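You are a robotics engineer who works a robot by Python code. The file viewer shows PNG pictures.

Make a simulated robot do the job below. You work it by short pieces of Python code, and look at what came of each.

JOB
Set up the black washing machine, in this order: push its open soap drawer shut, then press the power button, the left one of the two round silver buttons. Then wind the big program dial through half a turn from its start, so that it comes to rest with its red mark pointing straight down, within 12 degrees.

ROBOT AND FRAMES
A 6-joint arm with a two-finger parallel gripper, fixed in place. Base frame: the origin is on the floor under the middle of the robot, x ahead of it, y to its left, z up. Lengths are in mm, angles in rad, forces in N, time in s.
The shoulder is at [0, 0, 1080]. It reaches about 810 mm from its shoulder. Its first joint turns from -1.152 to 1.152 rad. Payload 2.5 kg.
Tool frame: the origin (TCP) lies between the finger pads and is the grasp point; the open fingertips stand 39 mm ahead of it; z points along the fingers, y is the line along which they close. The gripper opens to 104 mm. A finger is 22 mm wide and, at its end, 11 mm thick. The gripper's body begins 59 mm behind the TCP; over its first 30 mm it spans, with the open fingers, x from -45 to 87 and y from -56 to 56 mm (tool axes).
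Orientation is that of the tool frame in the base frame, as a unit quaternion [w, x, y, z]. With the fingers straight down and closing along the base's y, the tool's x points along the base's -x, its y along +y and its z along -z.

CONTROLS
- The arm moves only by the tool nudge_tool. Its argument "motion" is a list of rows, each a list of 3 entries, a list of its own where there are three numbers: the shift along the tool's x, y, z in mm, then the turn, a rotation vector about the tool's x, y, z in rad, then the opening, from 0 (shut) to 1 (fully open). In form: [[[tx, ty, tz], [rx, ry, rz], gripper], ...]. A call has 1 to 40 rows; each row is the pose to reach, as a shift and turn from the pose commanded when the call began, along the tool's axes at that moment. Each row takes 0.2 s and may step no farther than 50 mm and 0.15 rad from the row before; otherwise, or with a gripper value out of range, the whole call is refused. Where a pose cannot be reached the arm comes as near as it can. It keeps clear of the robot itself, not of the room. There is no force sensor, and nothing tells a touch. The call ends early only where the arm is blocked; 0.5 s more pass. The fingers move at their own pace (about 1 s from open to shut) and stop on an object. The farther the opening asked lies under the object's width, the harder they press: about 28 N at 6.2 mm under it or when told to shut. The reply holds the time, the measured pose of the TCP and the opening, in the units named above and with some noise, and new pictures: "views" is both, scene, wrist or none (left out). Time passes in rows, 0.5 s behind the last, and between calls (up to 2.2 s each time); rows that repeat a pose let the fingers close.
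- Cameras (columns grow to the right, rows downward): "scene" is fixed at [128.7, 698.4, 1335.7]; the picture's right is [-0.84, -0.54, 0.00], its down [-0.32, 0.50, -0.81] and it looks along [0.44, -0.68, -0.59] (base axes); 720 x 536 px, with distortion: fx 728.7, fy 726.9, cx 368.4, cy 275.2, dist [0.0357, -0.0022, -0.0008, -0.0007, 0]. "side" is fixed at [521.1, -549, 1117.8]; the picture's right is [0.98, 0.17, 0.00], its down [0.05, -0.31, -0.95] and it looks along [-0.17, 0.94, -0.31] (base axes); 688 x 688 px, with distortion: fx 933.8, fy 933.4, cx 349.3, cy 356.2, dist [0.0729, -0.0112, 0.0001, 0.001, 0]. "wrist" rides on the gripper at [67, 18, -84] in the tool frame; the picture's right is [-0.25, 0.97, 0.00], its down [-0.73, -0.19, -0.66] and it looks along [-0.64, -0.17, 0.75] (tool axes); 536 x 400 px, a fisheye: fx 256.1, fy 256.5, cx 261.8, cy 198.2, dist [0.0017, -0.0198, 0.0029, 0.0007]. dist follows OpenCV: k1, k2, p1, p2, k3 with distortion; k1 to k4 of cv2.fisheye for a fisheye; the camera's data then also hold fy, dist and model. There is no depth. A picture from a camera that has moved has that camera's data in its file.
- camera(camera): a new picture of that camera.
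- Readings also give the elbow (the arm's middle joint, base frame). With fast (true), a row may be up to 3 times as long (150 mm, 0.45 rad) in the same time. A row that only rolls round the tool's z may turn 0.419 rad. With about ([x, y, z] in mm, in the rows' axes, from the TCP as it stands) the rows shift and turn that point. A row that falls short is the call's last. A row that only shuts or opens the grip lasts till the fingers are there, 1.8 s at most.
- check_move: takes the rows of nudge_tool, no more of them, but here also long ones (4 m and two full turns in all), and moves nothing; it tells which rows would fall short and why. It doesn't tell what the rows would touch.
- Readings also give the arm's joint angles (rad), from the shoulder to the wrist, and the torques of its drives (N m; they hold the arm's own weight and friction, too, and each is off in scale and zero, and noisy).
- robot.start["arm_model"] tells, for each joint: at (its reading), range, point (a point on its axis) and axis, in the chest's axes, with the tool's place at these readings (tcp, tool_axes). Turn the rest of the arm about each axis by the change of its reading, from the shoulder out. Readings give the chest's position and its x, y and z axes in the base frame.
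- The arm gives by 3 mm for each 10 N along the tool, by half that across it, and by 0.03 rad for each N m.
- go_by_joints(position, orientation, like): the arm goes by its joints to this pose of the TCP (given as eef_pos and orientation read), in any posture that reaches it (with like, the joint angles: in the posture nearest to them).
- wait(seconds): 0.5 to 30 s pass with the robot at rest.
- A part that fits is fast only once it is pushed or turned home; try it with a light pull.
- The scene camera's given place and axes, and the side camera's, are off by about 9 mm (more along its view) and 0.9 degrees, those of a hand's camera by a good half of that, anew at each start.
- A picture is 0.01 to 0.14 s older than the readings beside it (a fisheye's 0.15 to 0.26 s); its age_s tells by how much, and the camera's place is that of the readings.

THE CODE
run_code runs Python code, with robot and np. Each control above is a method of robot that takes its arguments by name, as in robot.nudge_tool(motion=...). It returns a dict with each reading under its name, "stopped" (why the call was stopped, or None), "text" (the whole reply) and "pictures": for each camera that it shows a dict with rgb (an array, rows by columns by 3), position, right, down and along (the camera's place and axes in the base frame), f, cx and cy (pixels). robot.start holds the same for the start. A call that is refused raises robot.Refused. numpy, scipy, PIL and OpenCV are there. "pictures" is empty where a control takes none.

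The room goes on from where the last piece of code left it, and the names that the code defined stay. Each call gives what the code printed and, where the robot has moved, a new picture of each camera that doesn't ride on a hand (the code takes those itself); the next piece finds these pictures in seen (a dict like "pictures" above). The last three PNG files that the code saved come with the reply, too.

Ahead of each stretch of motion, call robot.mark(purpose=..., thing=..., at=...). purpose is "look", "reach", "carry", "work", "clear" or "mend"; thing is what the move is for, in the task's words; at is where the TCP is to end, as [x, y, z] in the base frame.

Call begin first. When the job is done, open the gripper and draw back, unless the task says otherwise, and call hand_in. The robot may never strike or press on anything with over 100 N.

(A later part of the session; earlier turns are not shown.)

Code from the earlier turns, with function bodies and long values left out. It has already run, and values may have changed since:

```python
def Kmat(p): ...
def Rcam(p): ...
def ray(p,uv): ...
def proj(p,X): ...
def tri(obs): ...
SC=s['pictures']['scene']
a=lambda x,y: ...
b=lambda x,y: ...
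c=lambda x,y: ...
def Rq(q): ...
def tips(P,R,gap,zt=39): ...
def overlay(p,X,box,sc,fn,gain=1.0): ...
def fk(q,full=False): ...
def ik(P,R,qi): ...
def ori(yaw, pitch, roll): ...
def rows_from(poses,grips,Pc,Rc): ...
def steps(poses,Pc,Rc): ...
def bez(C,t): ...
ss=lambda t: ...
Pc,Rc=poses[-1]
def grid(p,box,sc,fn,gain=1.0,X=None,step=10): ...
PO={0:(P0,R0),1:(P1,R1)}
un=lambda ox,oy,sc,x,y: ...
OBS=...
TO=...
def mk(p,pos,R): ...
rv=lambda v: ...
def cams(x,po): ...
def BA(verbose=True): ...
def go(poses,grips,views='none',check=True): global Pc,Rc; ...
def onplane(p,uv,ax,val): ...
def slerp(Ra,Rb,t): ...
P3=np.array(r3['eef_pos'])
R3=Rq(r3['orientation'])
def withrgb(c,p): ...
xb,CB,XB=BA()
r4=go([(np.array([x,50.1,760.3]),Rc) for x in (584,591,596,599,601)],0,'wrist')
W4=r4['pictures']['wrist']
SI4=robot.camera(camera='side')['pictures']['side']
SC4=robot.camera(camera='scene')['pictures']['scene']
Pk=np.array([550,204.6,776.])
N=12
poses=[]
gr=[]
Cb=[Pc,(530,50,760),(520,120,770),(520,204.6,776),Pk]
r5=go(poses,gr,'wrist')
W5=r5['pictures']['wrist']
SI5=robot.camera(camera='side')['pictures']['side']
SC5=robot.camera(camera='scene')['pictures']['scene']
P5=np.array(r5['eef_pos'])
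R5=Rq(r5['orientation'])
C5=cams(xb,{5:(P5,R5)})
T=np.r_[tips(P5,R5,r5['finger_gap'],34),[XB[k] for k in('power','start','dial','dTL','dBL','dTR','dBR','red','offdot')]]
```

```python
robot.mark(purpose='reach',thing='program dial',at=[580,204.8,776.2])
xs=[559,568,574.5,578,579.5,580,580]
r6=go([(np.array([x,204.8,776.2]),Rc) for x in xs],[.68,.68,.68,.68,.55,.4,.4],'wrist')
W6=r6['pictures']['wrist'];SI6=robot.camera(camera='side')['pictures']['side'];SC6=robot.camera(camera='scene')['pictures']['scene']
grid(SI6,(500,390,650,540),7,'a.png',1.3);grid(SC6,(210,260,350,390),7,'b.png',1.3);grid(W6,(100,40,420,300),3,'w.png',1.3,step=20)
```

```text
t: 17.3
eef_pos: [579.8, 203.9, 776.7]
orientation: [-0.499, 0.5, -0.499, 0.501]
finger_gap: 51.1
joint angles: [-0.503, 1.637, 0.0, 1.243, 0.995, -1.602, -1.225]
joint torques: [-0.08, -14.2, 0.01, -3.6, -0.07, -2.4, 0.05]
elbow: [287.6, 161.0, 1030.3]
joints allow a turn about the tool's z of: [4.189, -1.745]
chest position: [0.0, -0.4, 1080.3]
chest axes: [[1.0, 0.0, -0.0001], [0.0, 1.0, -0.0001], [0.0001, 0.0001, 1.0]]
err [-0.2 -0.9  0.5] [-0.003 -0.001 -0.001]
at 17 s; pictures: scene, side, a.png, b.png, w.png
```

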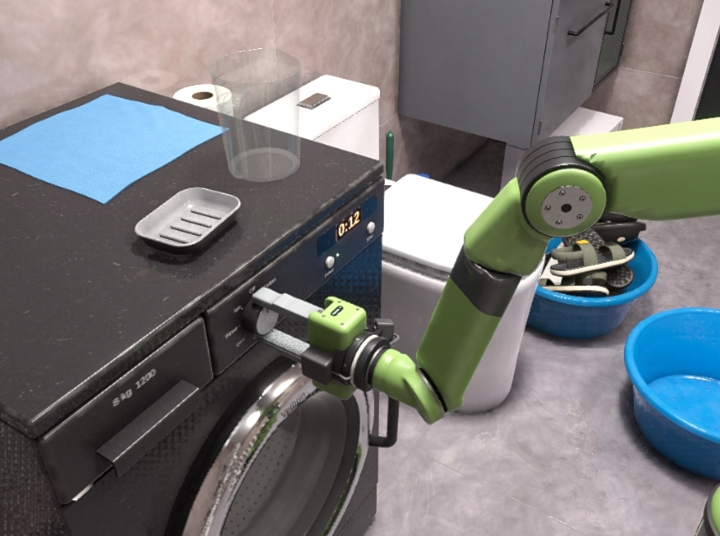

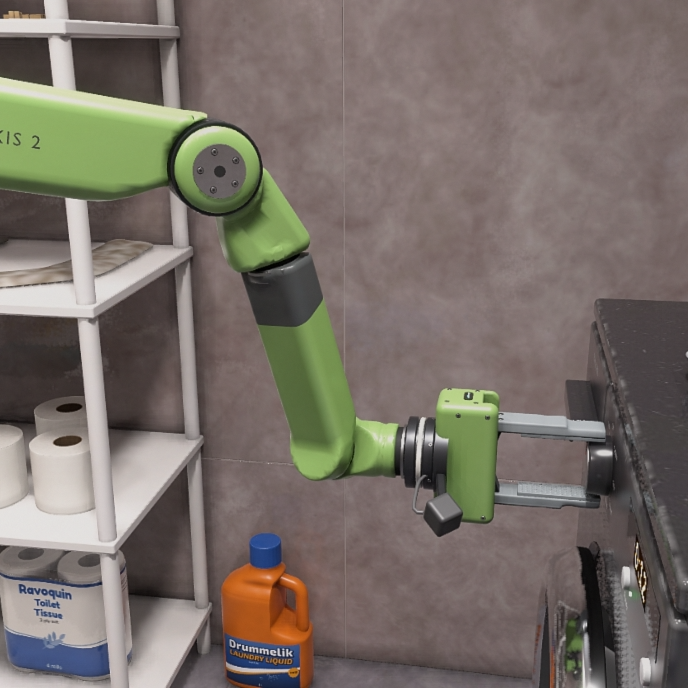

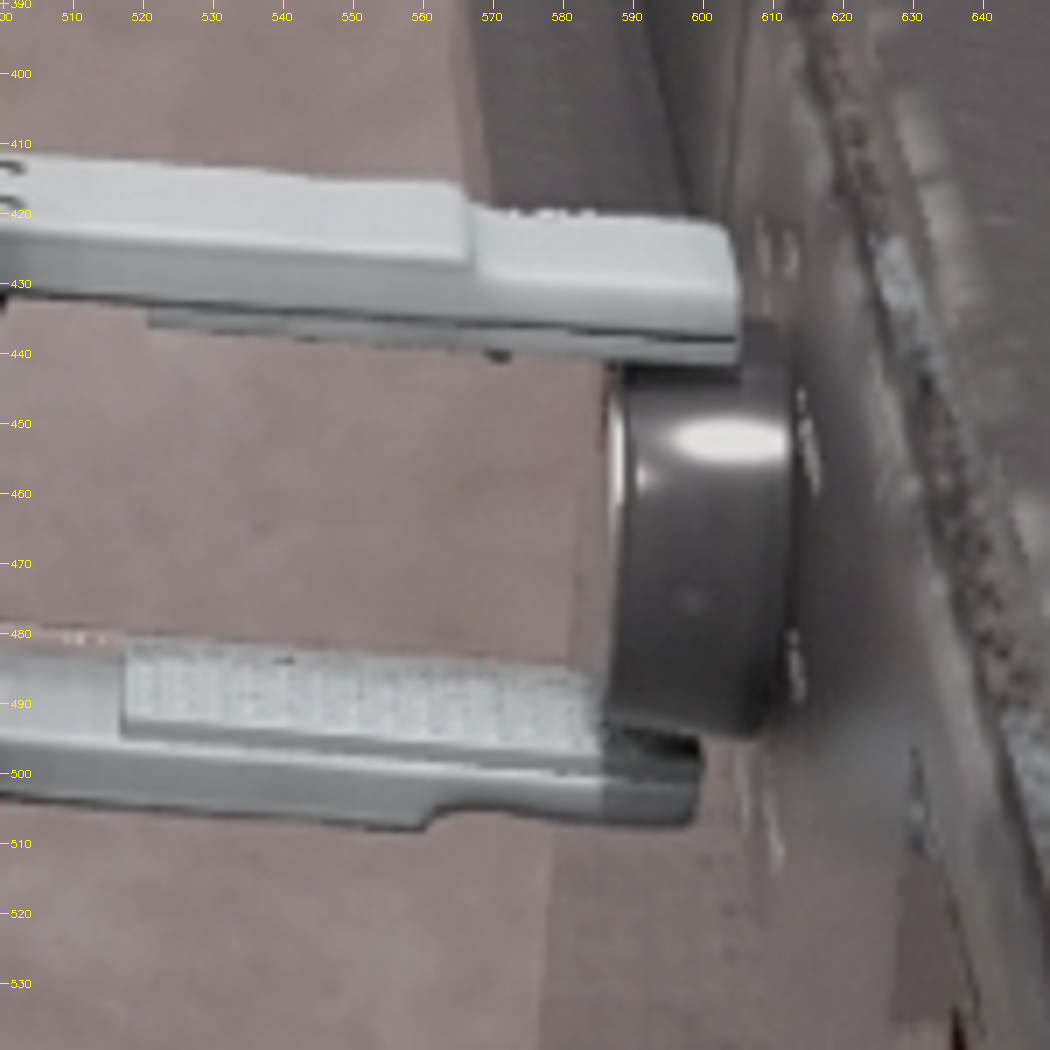

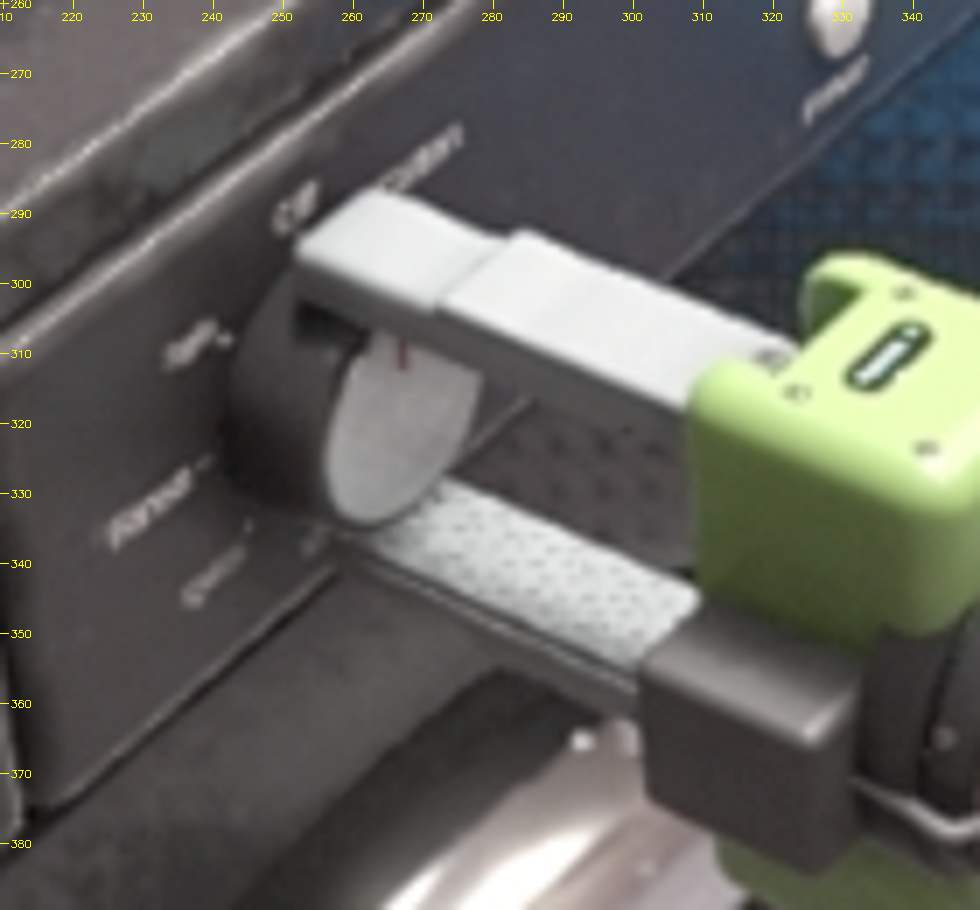

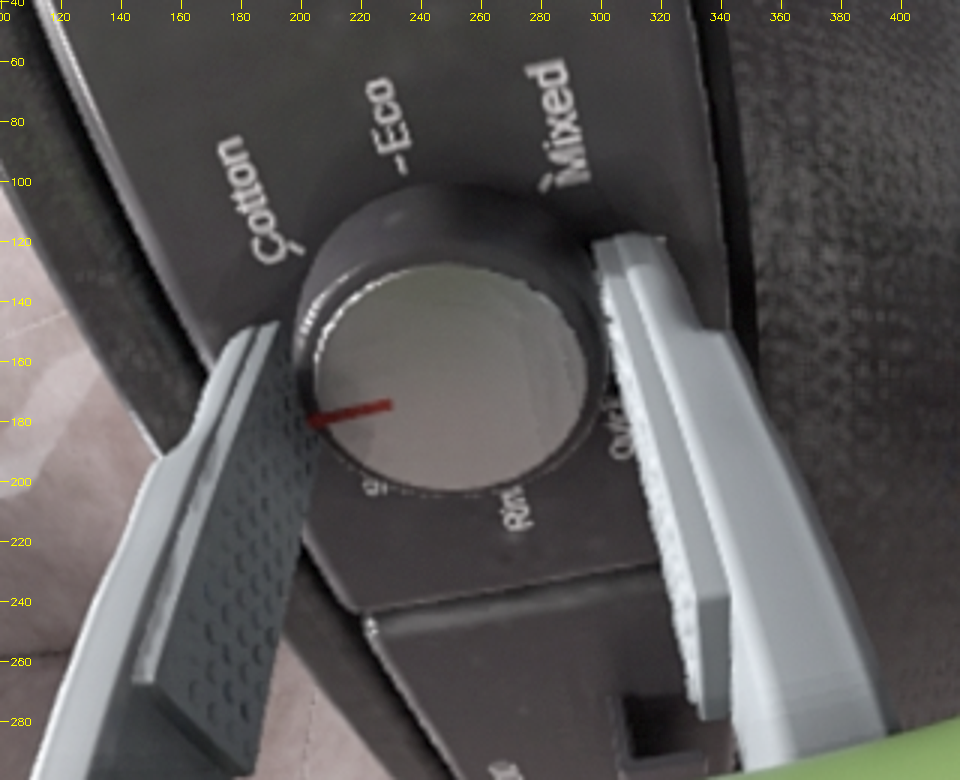

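```python
robot.mark(purpose='work',thing='program dial',at=[580,204.8,775.5])
Pg=np.array([580,204.8,775.5])
def redmark(p):
    im=p['rgb'].astype(int);m=(im[...,0]-im[...,1]>35)&(im[...,0]-im[...,2]>35);m[:110]=0;m[225:]=0;m[:,:190]=0;m[:,315:]=0
    v,u=np.nonzero(m);return (u.mean(),v.mean(),len(u))
print(redmark(W6))
r7=go([(Pg,ori(0,0,-90+a_)) for a_ in (6,17,31,45)],.4,'wrist')
W7=r7['pictures']['wrist'];print(redmark(W7))
grid(W7,(100,40,420,300),3,'w.png',1.3,step=20)
```

```text
(np.float64(223.86111111111111), np.float64(175.47222222222223), 36)
t: 18.6
eef_pos: [578.0, 205.2, 775.5]
orientation: [0.652, -0.271, 0.655, -0.27]
finger_gap: 51.1
joint angles: [-0.503, 1.639, 0.0, 1.243, 0.993, -1.599, -0.438]
joint torques: [0.33, -13.95, 0.06, -4.7, 0.29, -2.57, 0.1]
elbow: [286.6, 158.2, 1029.1]
joints allow a turn about the tool's z of: [3.316, -2.443]
chest position: [0.0, -0.4, 1080.3]
chest axes: [[1.0, 0.0, -0.0001], [0.0, 1.0, 0.0], [0.0001, 0.0, 1.0]]
err [-2.   0.4  0. ] [ 0.     0.004 -0.   ]
(np.float64(220.8372093023256), np.float64(176.27906976744185), 43)
at 19 s; pictures: scene, side, w.png
```

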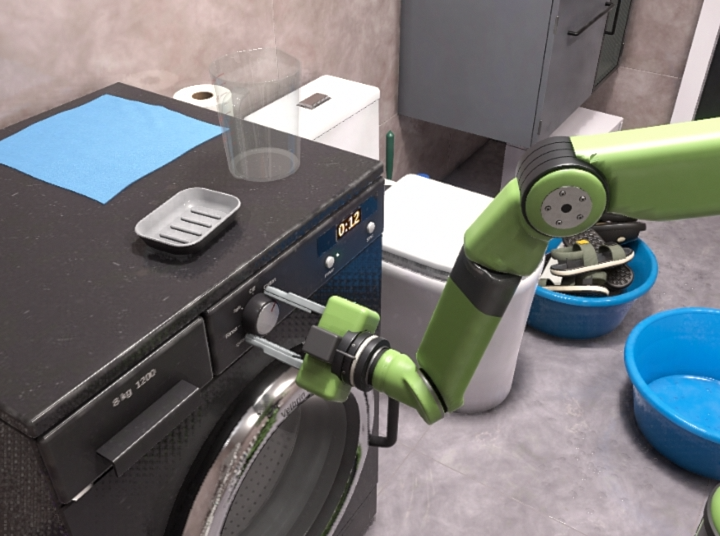

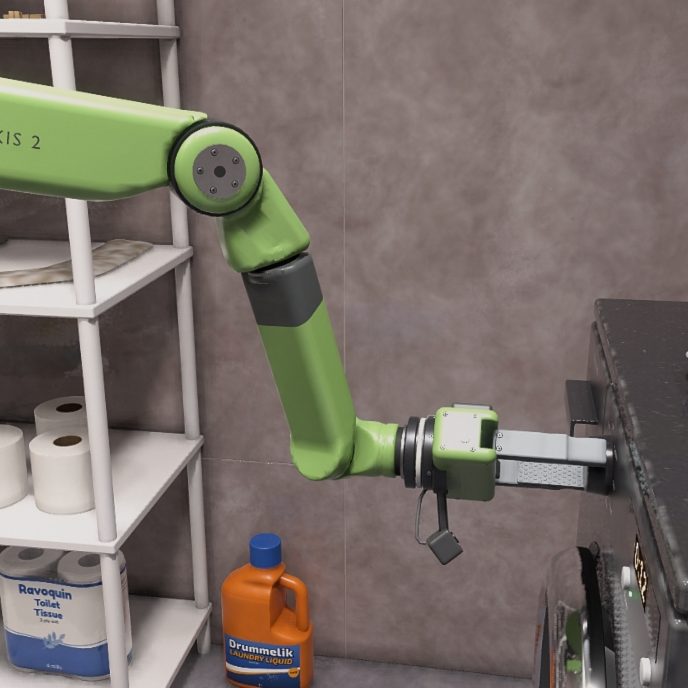

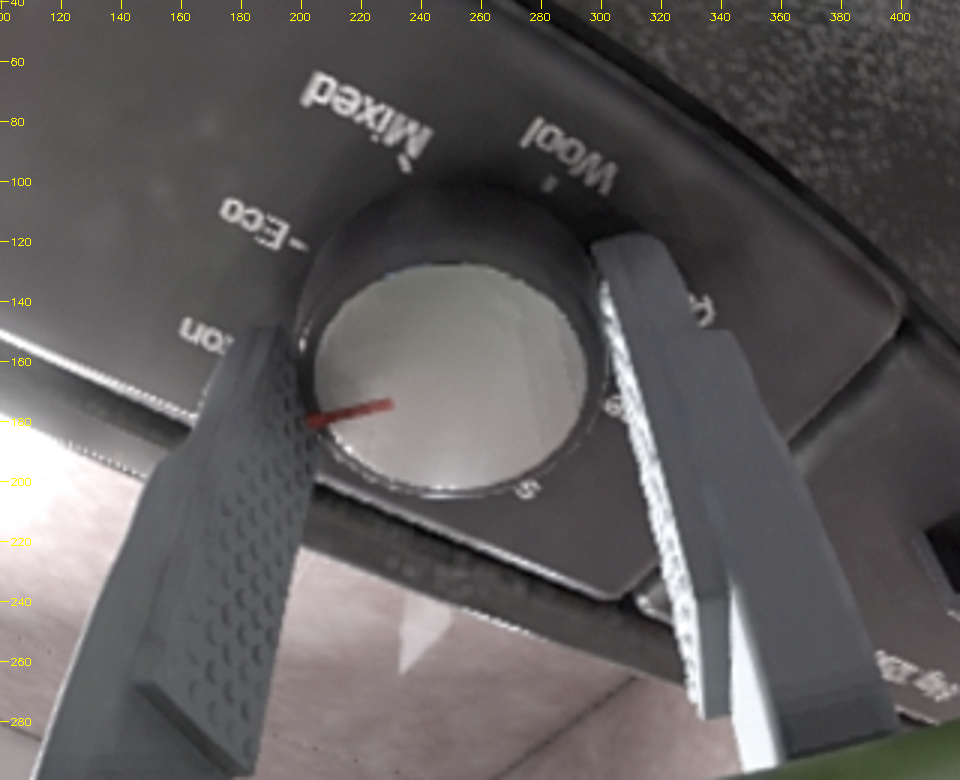

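```python
r8=go([(Pg,ori(0,0,-90+a_)) for a_ in (55,70,87,104,121,138,153,166,175,180)],.4,'wrist')
W8=r8['pictures']['wrist'];print(redmark(W8))
SI8=robot.camera(camera='side')['pictures']['side'];SC8=robot.camera(camera='scene')['pictures']['scene']
grid(W8,(100,40,420,300),3,'w.png',1.3,step=20);grid(SC8,(210,260,350,390),7,'b.png',1.3);grid(SI8,(500,390,650,540),7,'a.png',1.3)
```

```text
t: 21.0
eef_pos: [579.1, 207.1, 776.7]
orientation: [0.499, 0.498, 0.501, 0.502]
finger_gap: 51.1
joint angles: [-0.504, 1.641, 0.0, 1.239, 0.991, -1.602, 1.92]
joint torques: [2.81, -15.52, -0.17, -3.7, 0.4, -1.78, 0.04]
elbow: [286.6, 158.2, 1029.1]
joints allow a turn about the tool's z of: [1.047, -4.887]
chest position: [-0.1, -0.3, 1080.3]
chest axes: [[1.0, 0.0, 0.0], [0.0, 1.0, -0.0001], [0.0, 0.0001, 1.0]]
err [-0.9  2.3  1.2] [ 0.    -0.002  0.006]
(np.float64(215.78048780487805), np.float64(177.33333333333334), 123)
at 21 s; pictures: scene, side, w.png, b.png, a.png
```

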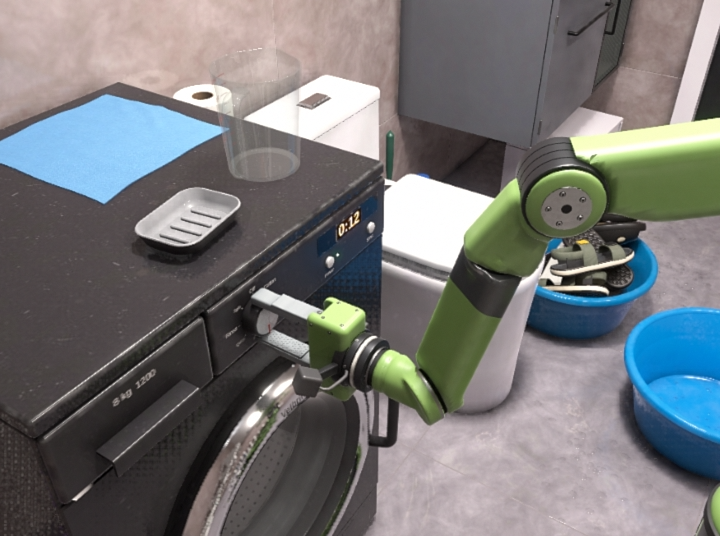

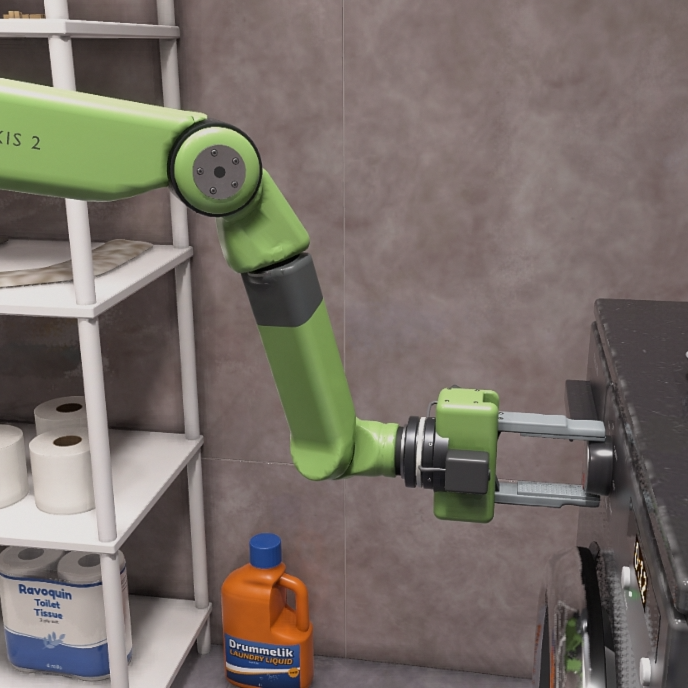

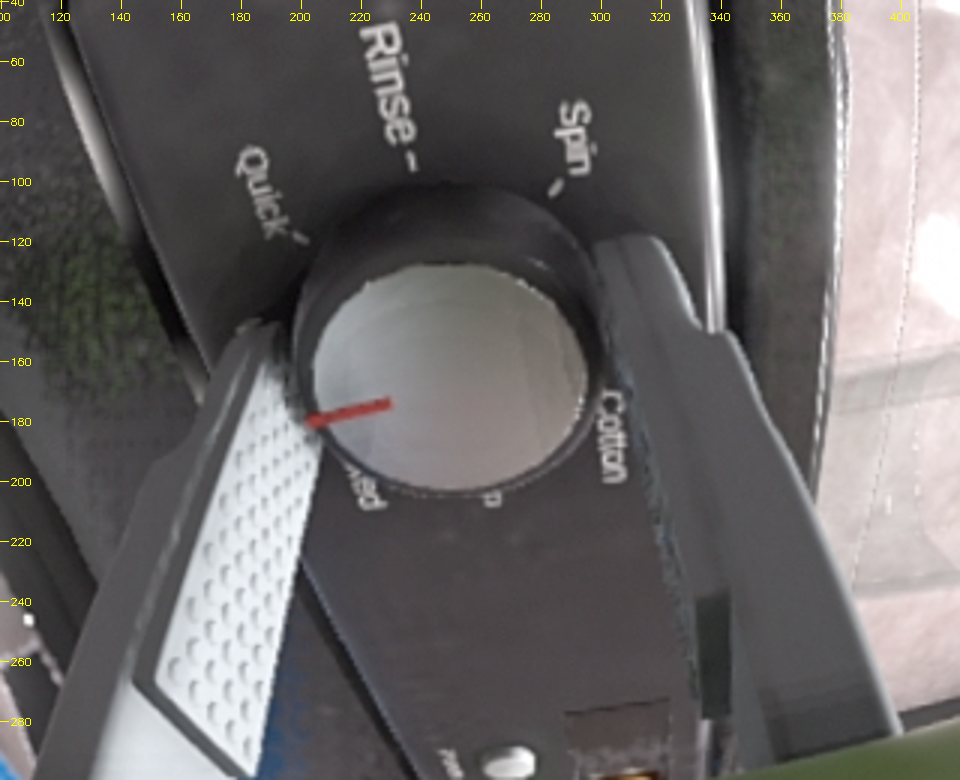

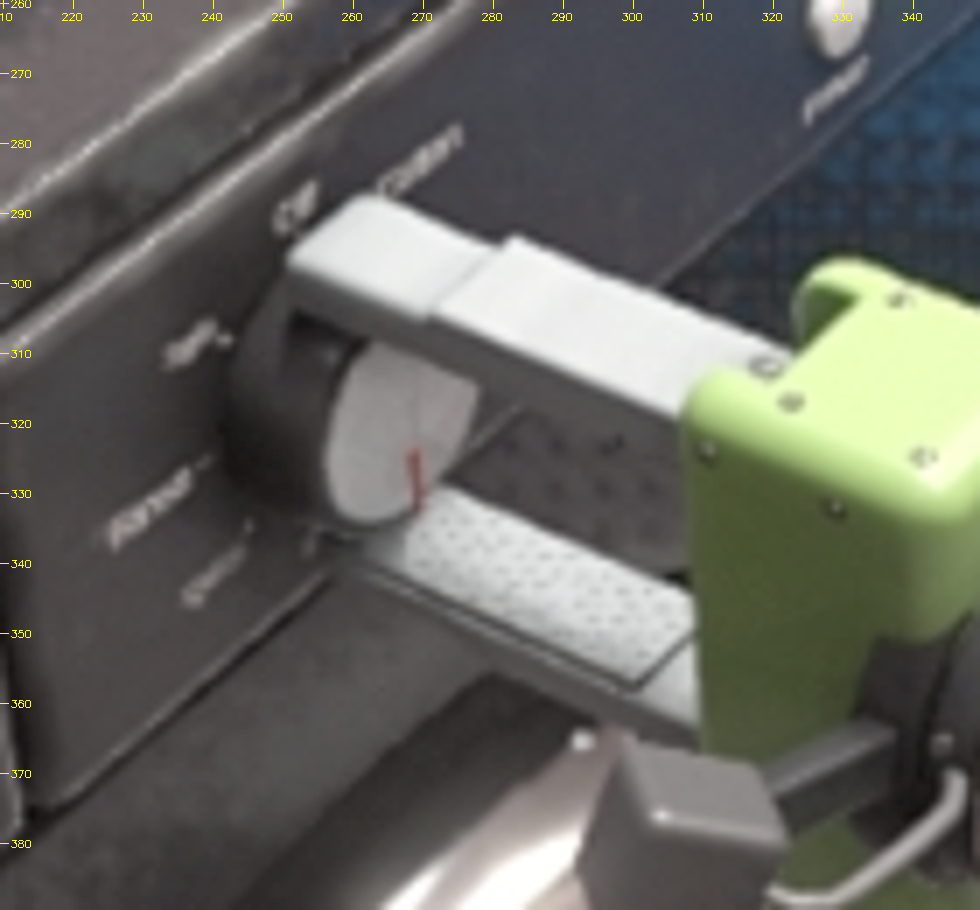

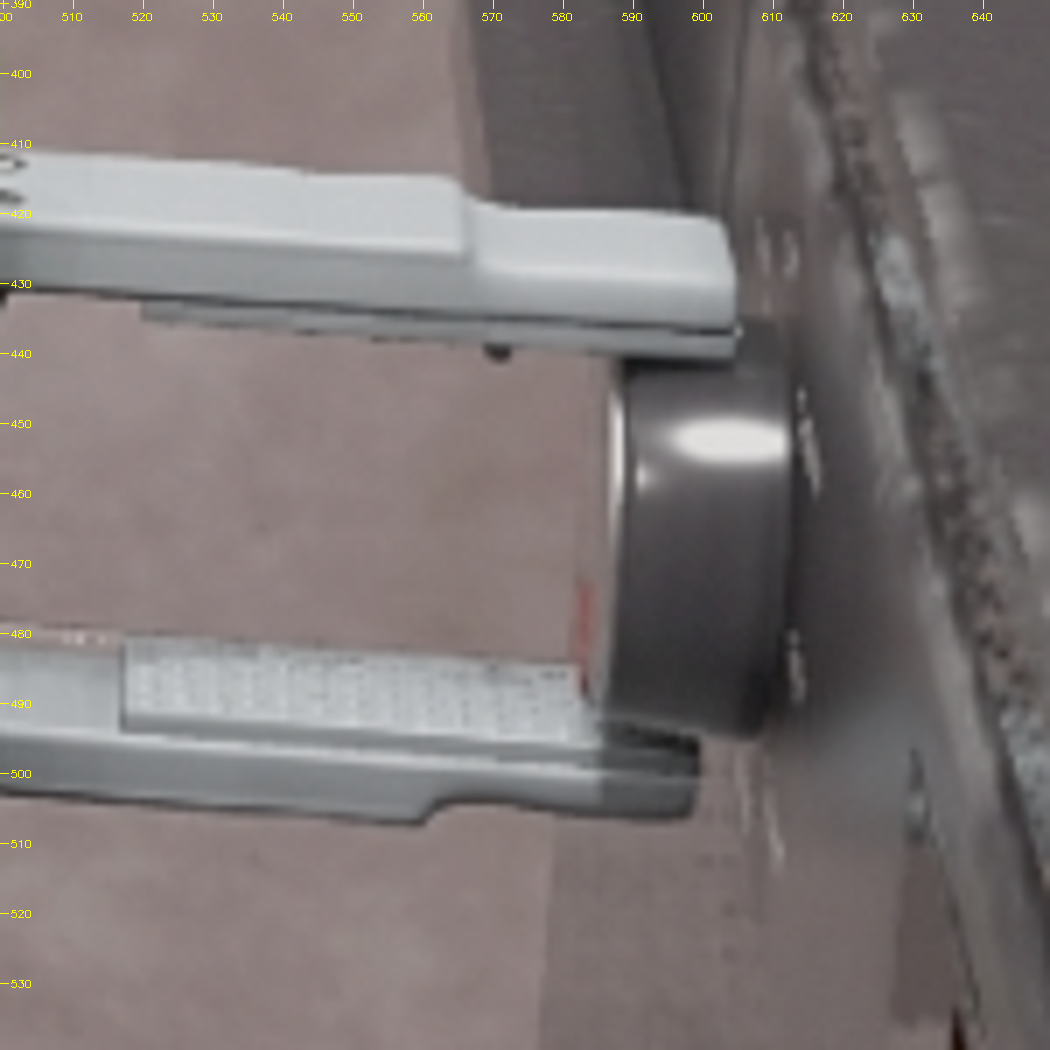

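```python
robot.mark(purpose='clear',thing='program dial',at=[480,206,776])
xs=[579,578,577,568,548,520,495,480];gs=[.56,.66,.66,.72,.85,1,1,1]
r9=go([(np.array([x,206,776.]),Rc) for x in xs],gs,'wrist')
W9=r9['pictures']['wrist'];SI9=robot.camera(camera='side')['pictures']['side'];SC9=robot.camera(camera='scene')['pictures']['scene']
C9=cams(xb,{9:(np.array(r9['eef_pos']),Rq(r9['orientation']))})
def markangle(c,p,th=18):
    im=p['rgb'].astype(int);u0,v0=proj(c,XB['dial'])[0]
    m=(im[...,0]-im[...,1]>th+10)&(im[...,0]-im[...,2]>th+10);v,u=np.nonzero(m);k=np.hypot(u-u0,v-v0)<30
    X=np.array([onplane(c,(a_,b_),0,595.8) for a_,b_ in zip(u[k],v[k])]);d=X.mean(0)-XB['dial']
    ax=np.linalg.svd(X[:,1:]-X[:,1:].mean(0))[2][0];ax*=np.sign(ax@d[1:])
    return len(X),np.degrees(np.arctan2(-d[1],d[2]))%360,np.degrees(np.arctan2(-ax[0],ax[1]))%360
print('clockwise from up: scene start',markangle(CB['sc'],SC),'scene now',markangle(CB['sc'],SC9),'wrist now',markangle(C9[9],W9))
grid(SC9,(20,190,400,520),3,'b.png',1.3);grid(W9,(160,0,360,180),5,'w.png',1.3);grid(SI9,(540,290,688,688),3,'a.png',1.3)
```

```text
t: 23.6
eef_pos: [478.6, 204.8, 777.1]
orientation: [0.499, 0.502, 0.5, 0.498]
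finger_gap: 103.7
joint angles: [-0.648, 1.58, 0.0, 1.625, 1.299, -1.977, 2.258]
joint torques: [-0.11, -9.87, -0.12, -1.42, 0.06, -1.04, 0.04]
elbow: [262.9, 200.6, 1047.2]
joints allow a turn about the tool's z of: [0.698, -5.236]
chest position: [-0.1, -0.4, 1080.3]
chest axes: [[1.0, 0.0, 0.0], [0.0, 1.0, 0.0], [0.0, 0.0, 1.0]]
err [-1.4 -1.2  1.1] [ 0.001  0.005 -0.003]
clockwise from up: scene start (23, np.float64(357.2380782120343), np.float64(354.81958395985214)) scene now (28, np.float64(182.78595825020582), np.float64(179.4096803125777)) wrist now (71, np.float64(178.41490764440258), np.float64(179.80239958519195))
at 24 s; pictures: scene, side, b.png, w.png, a.png
```

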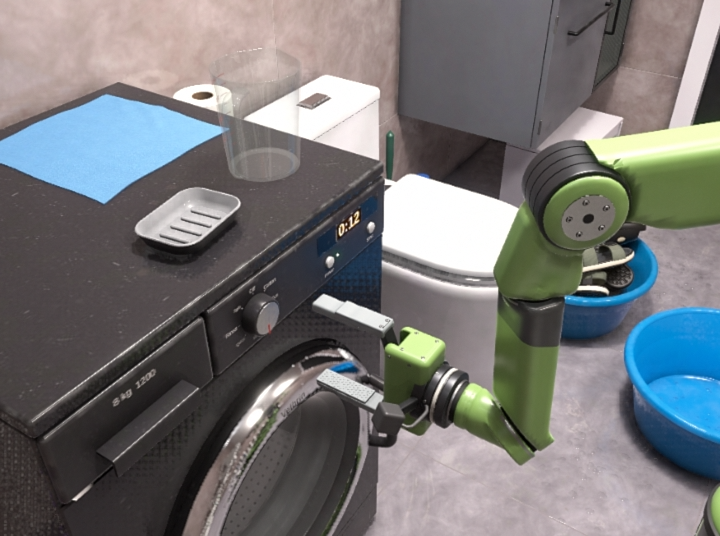

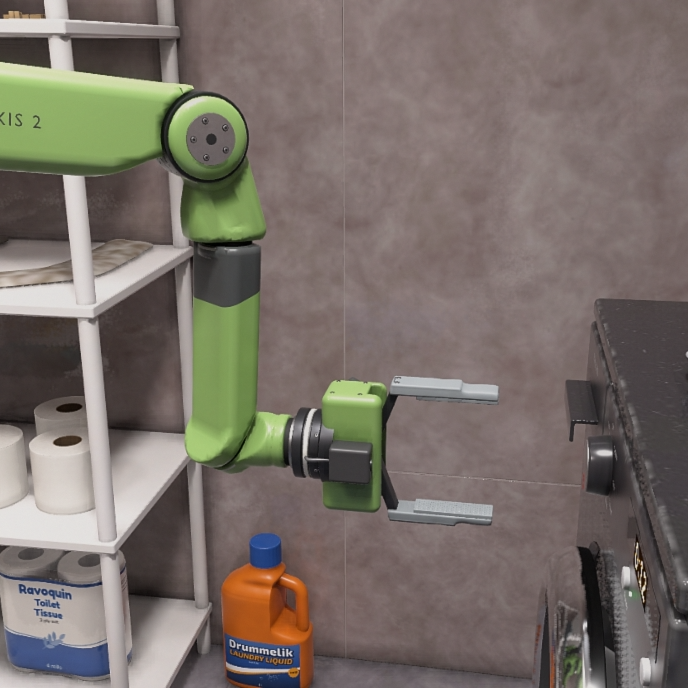

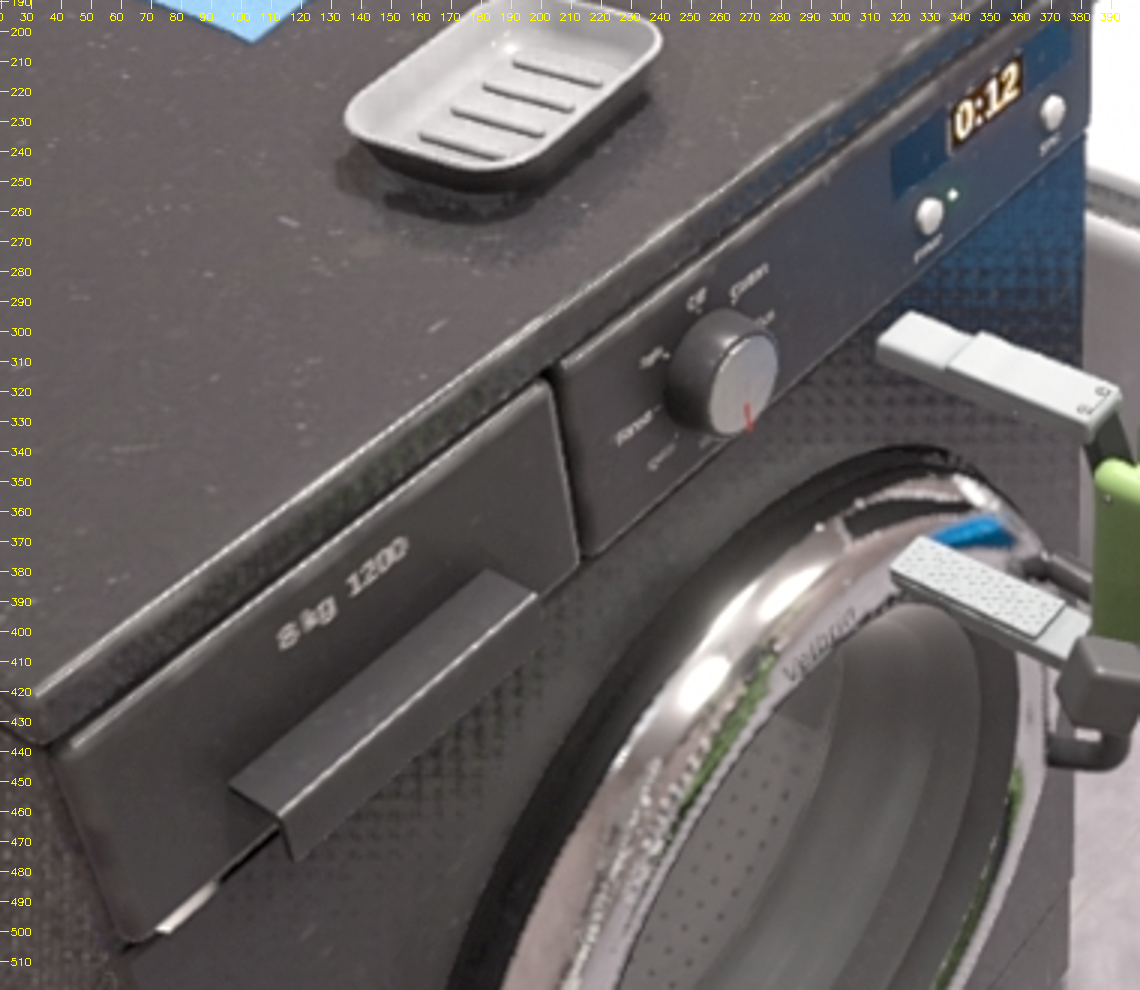

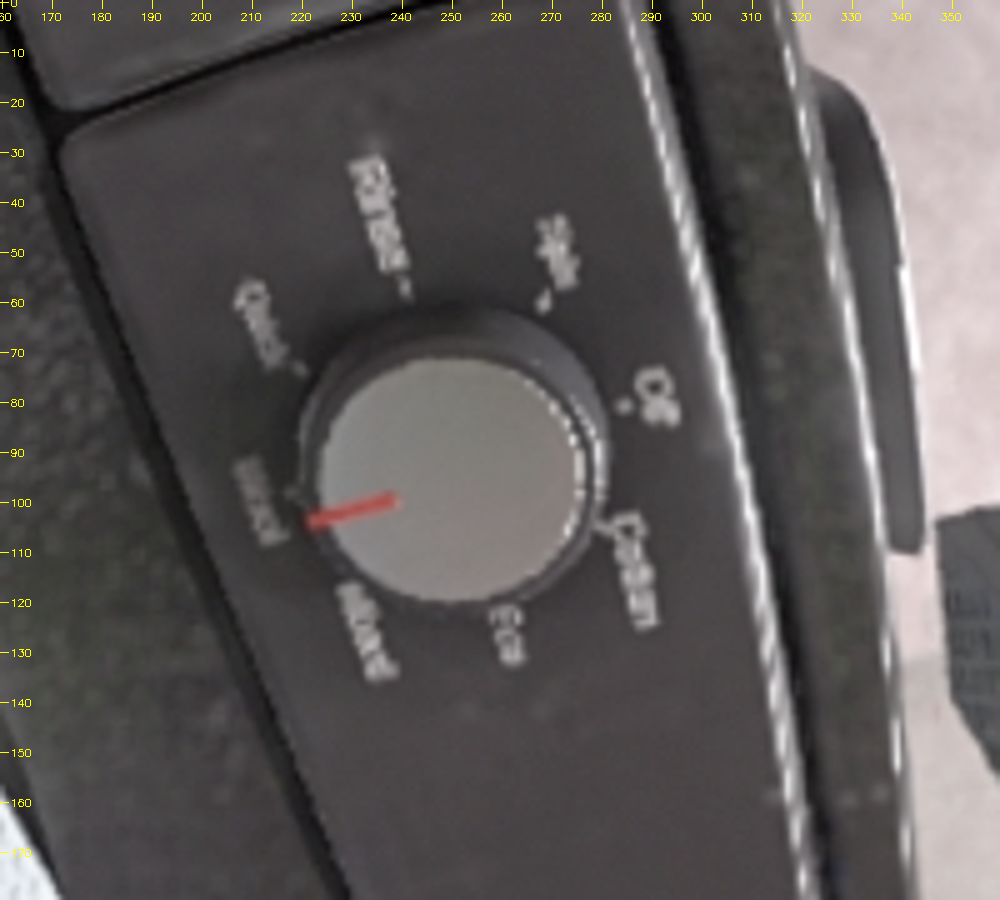

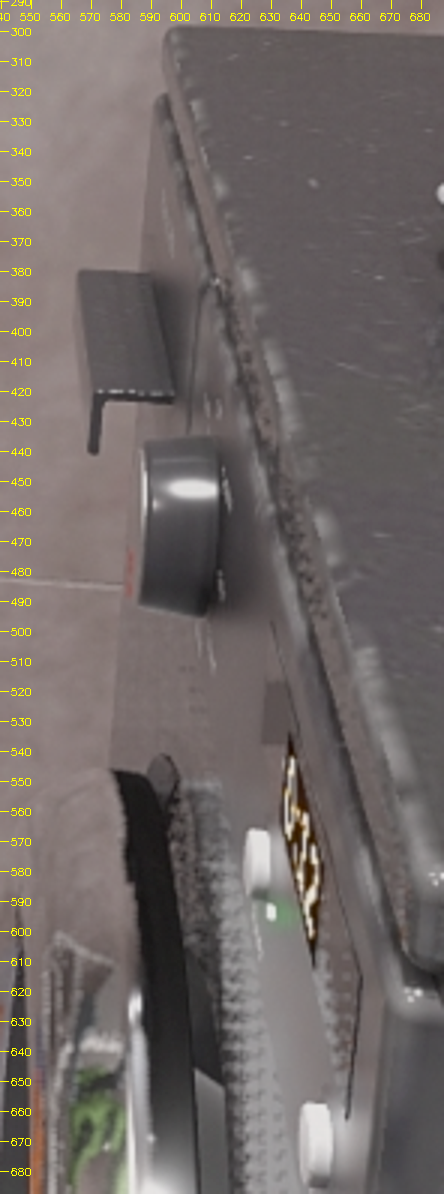

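Request:
hand_in()

```text
Handed in.
```

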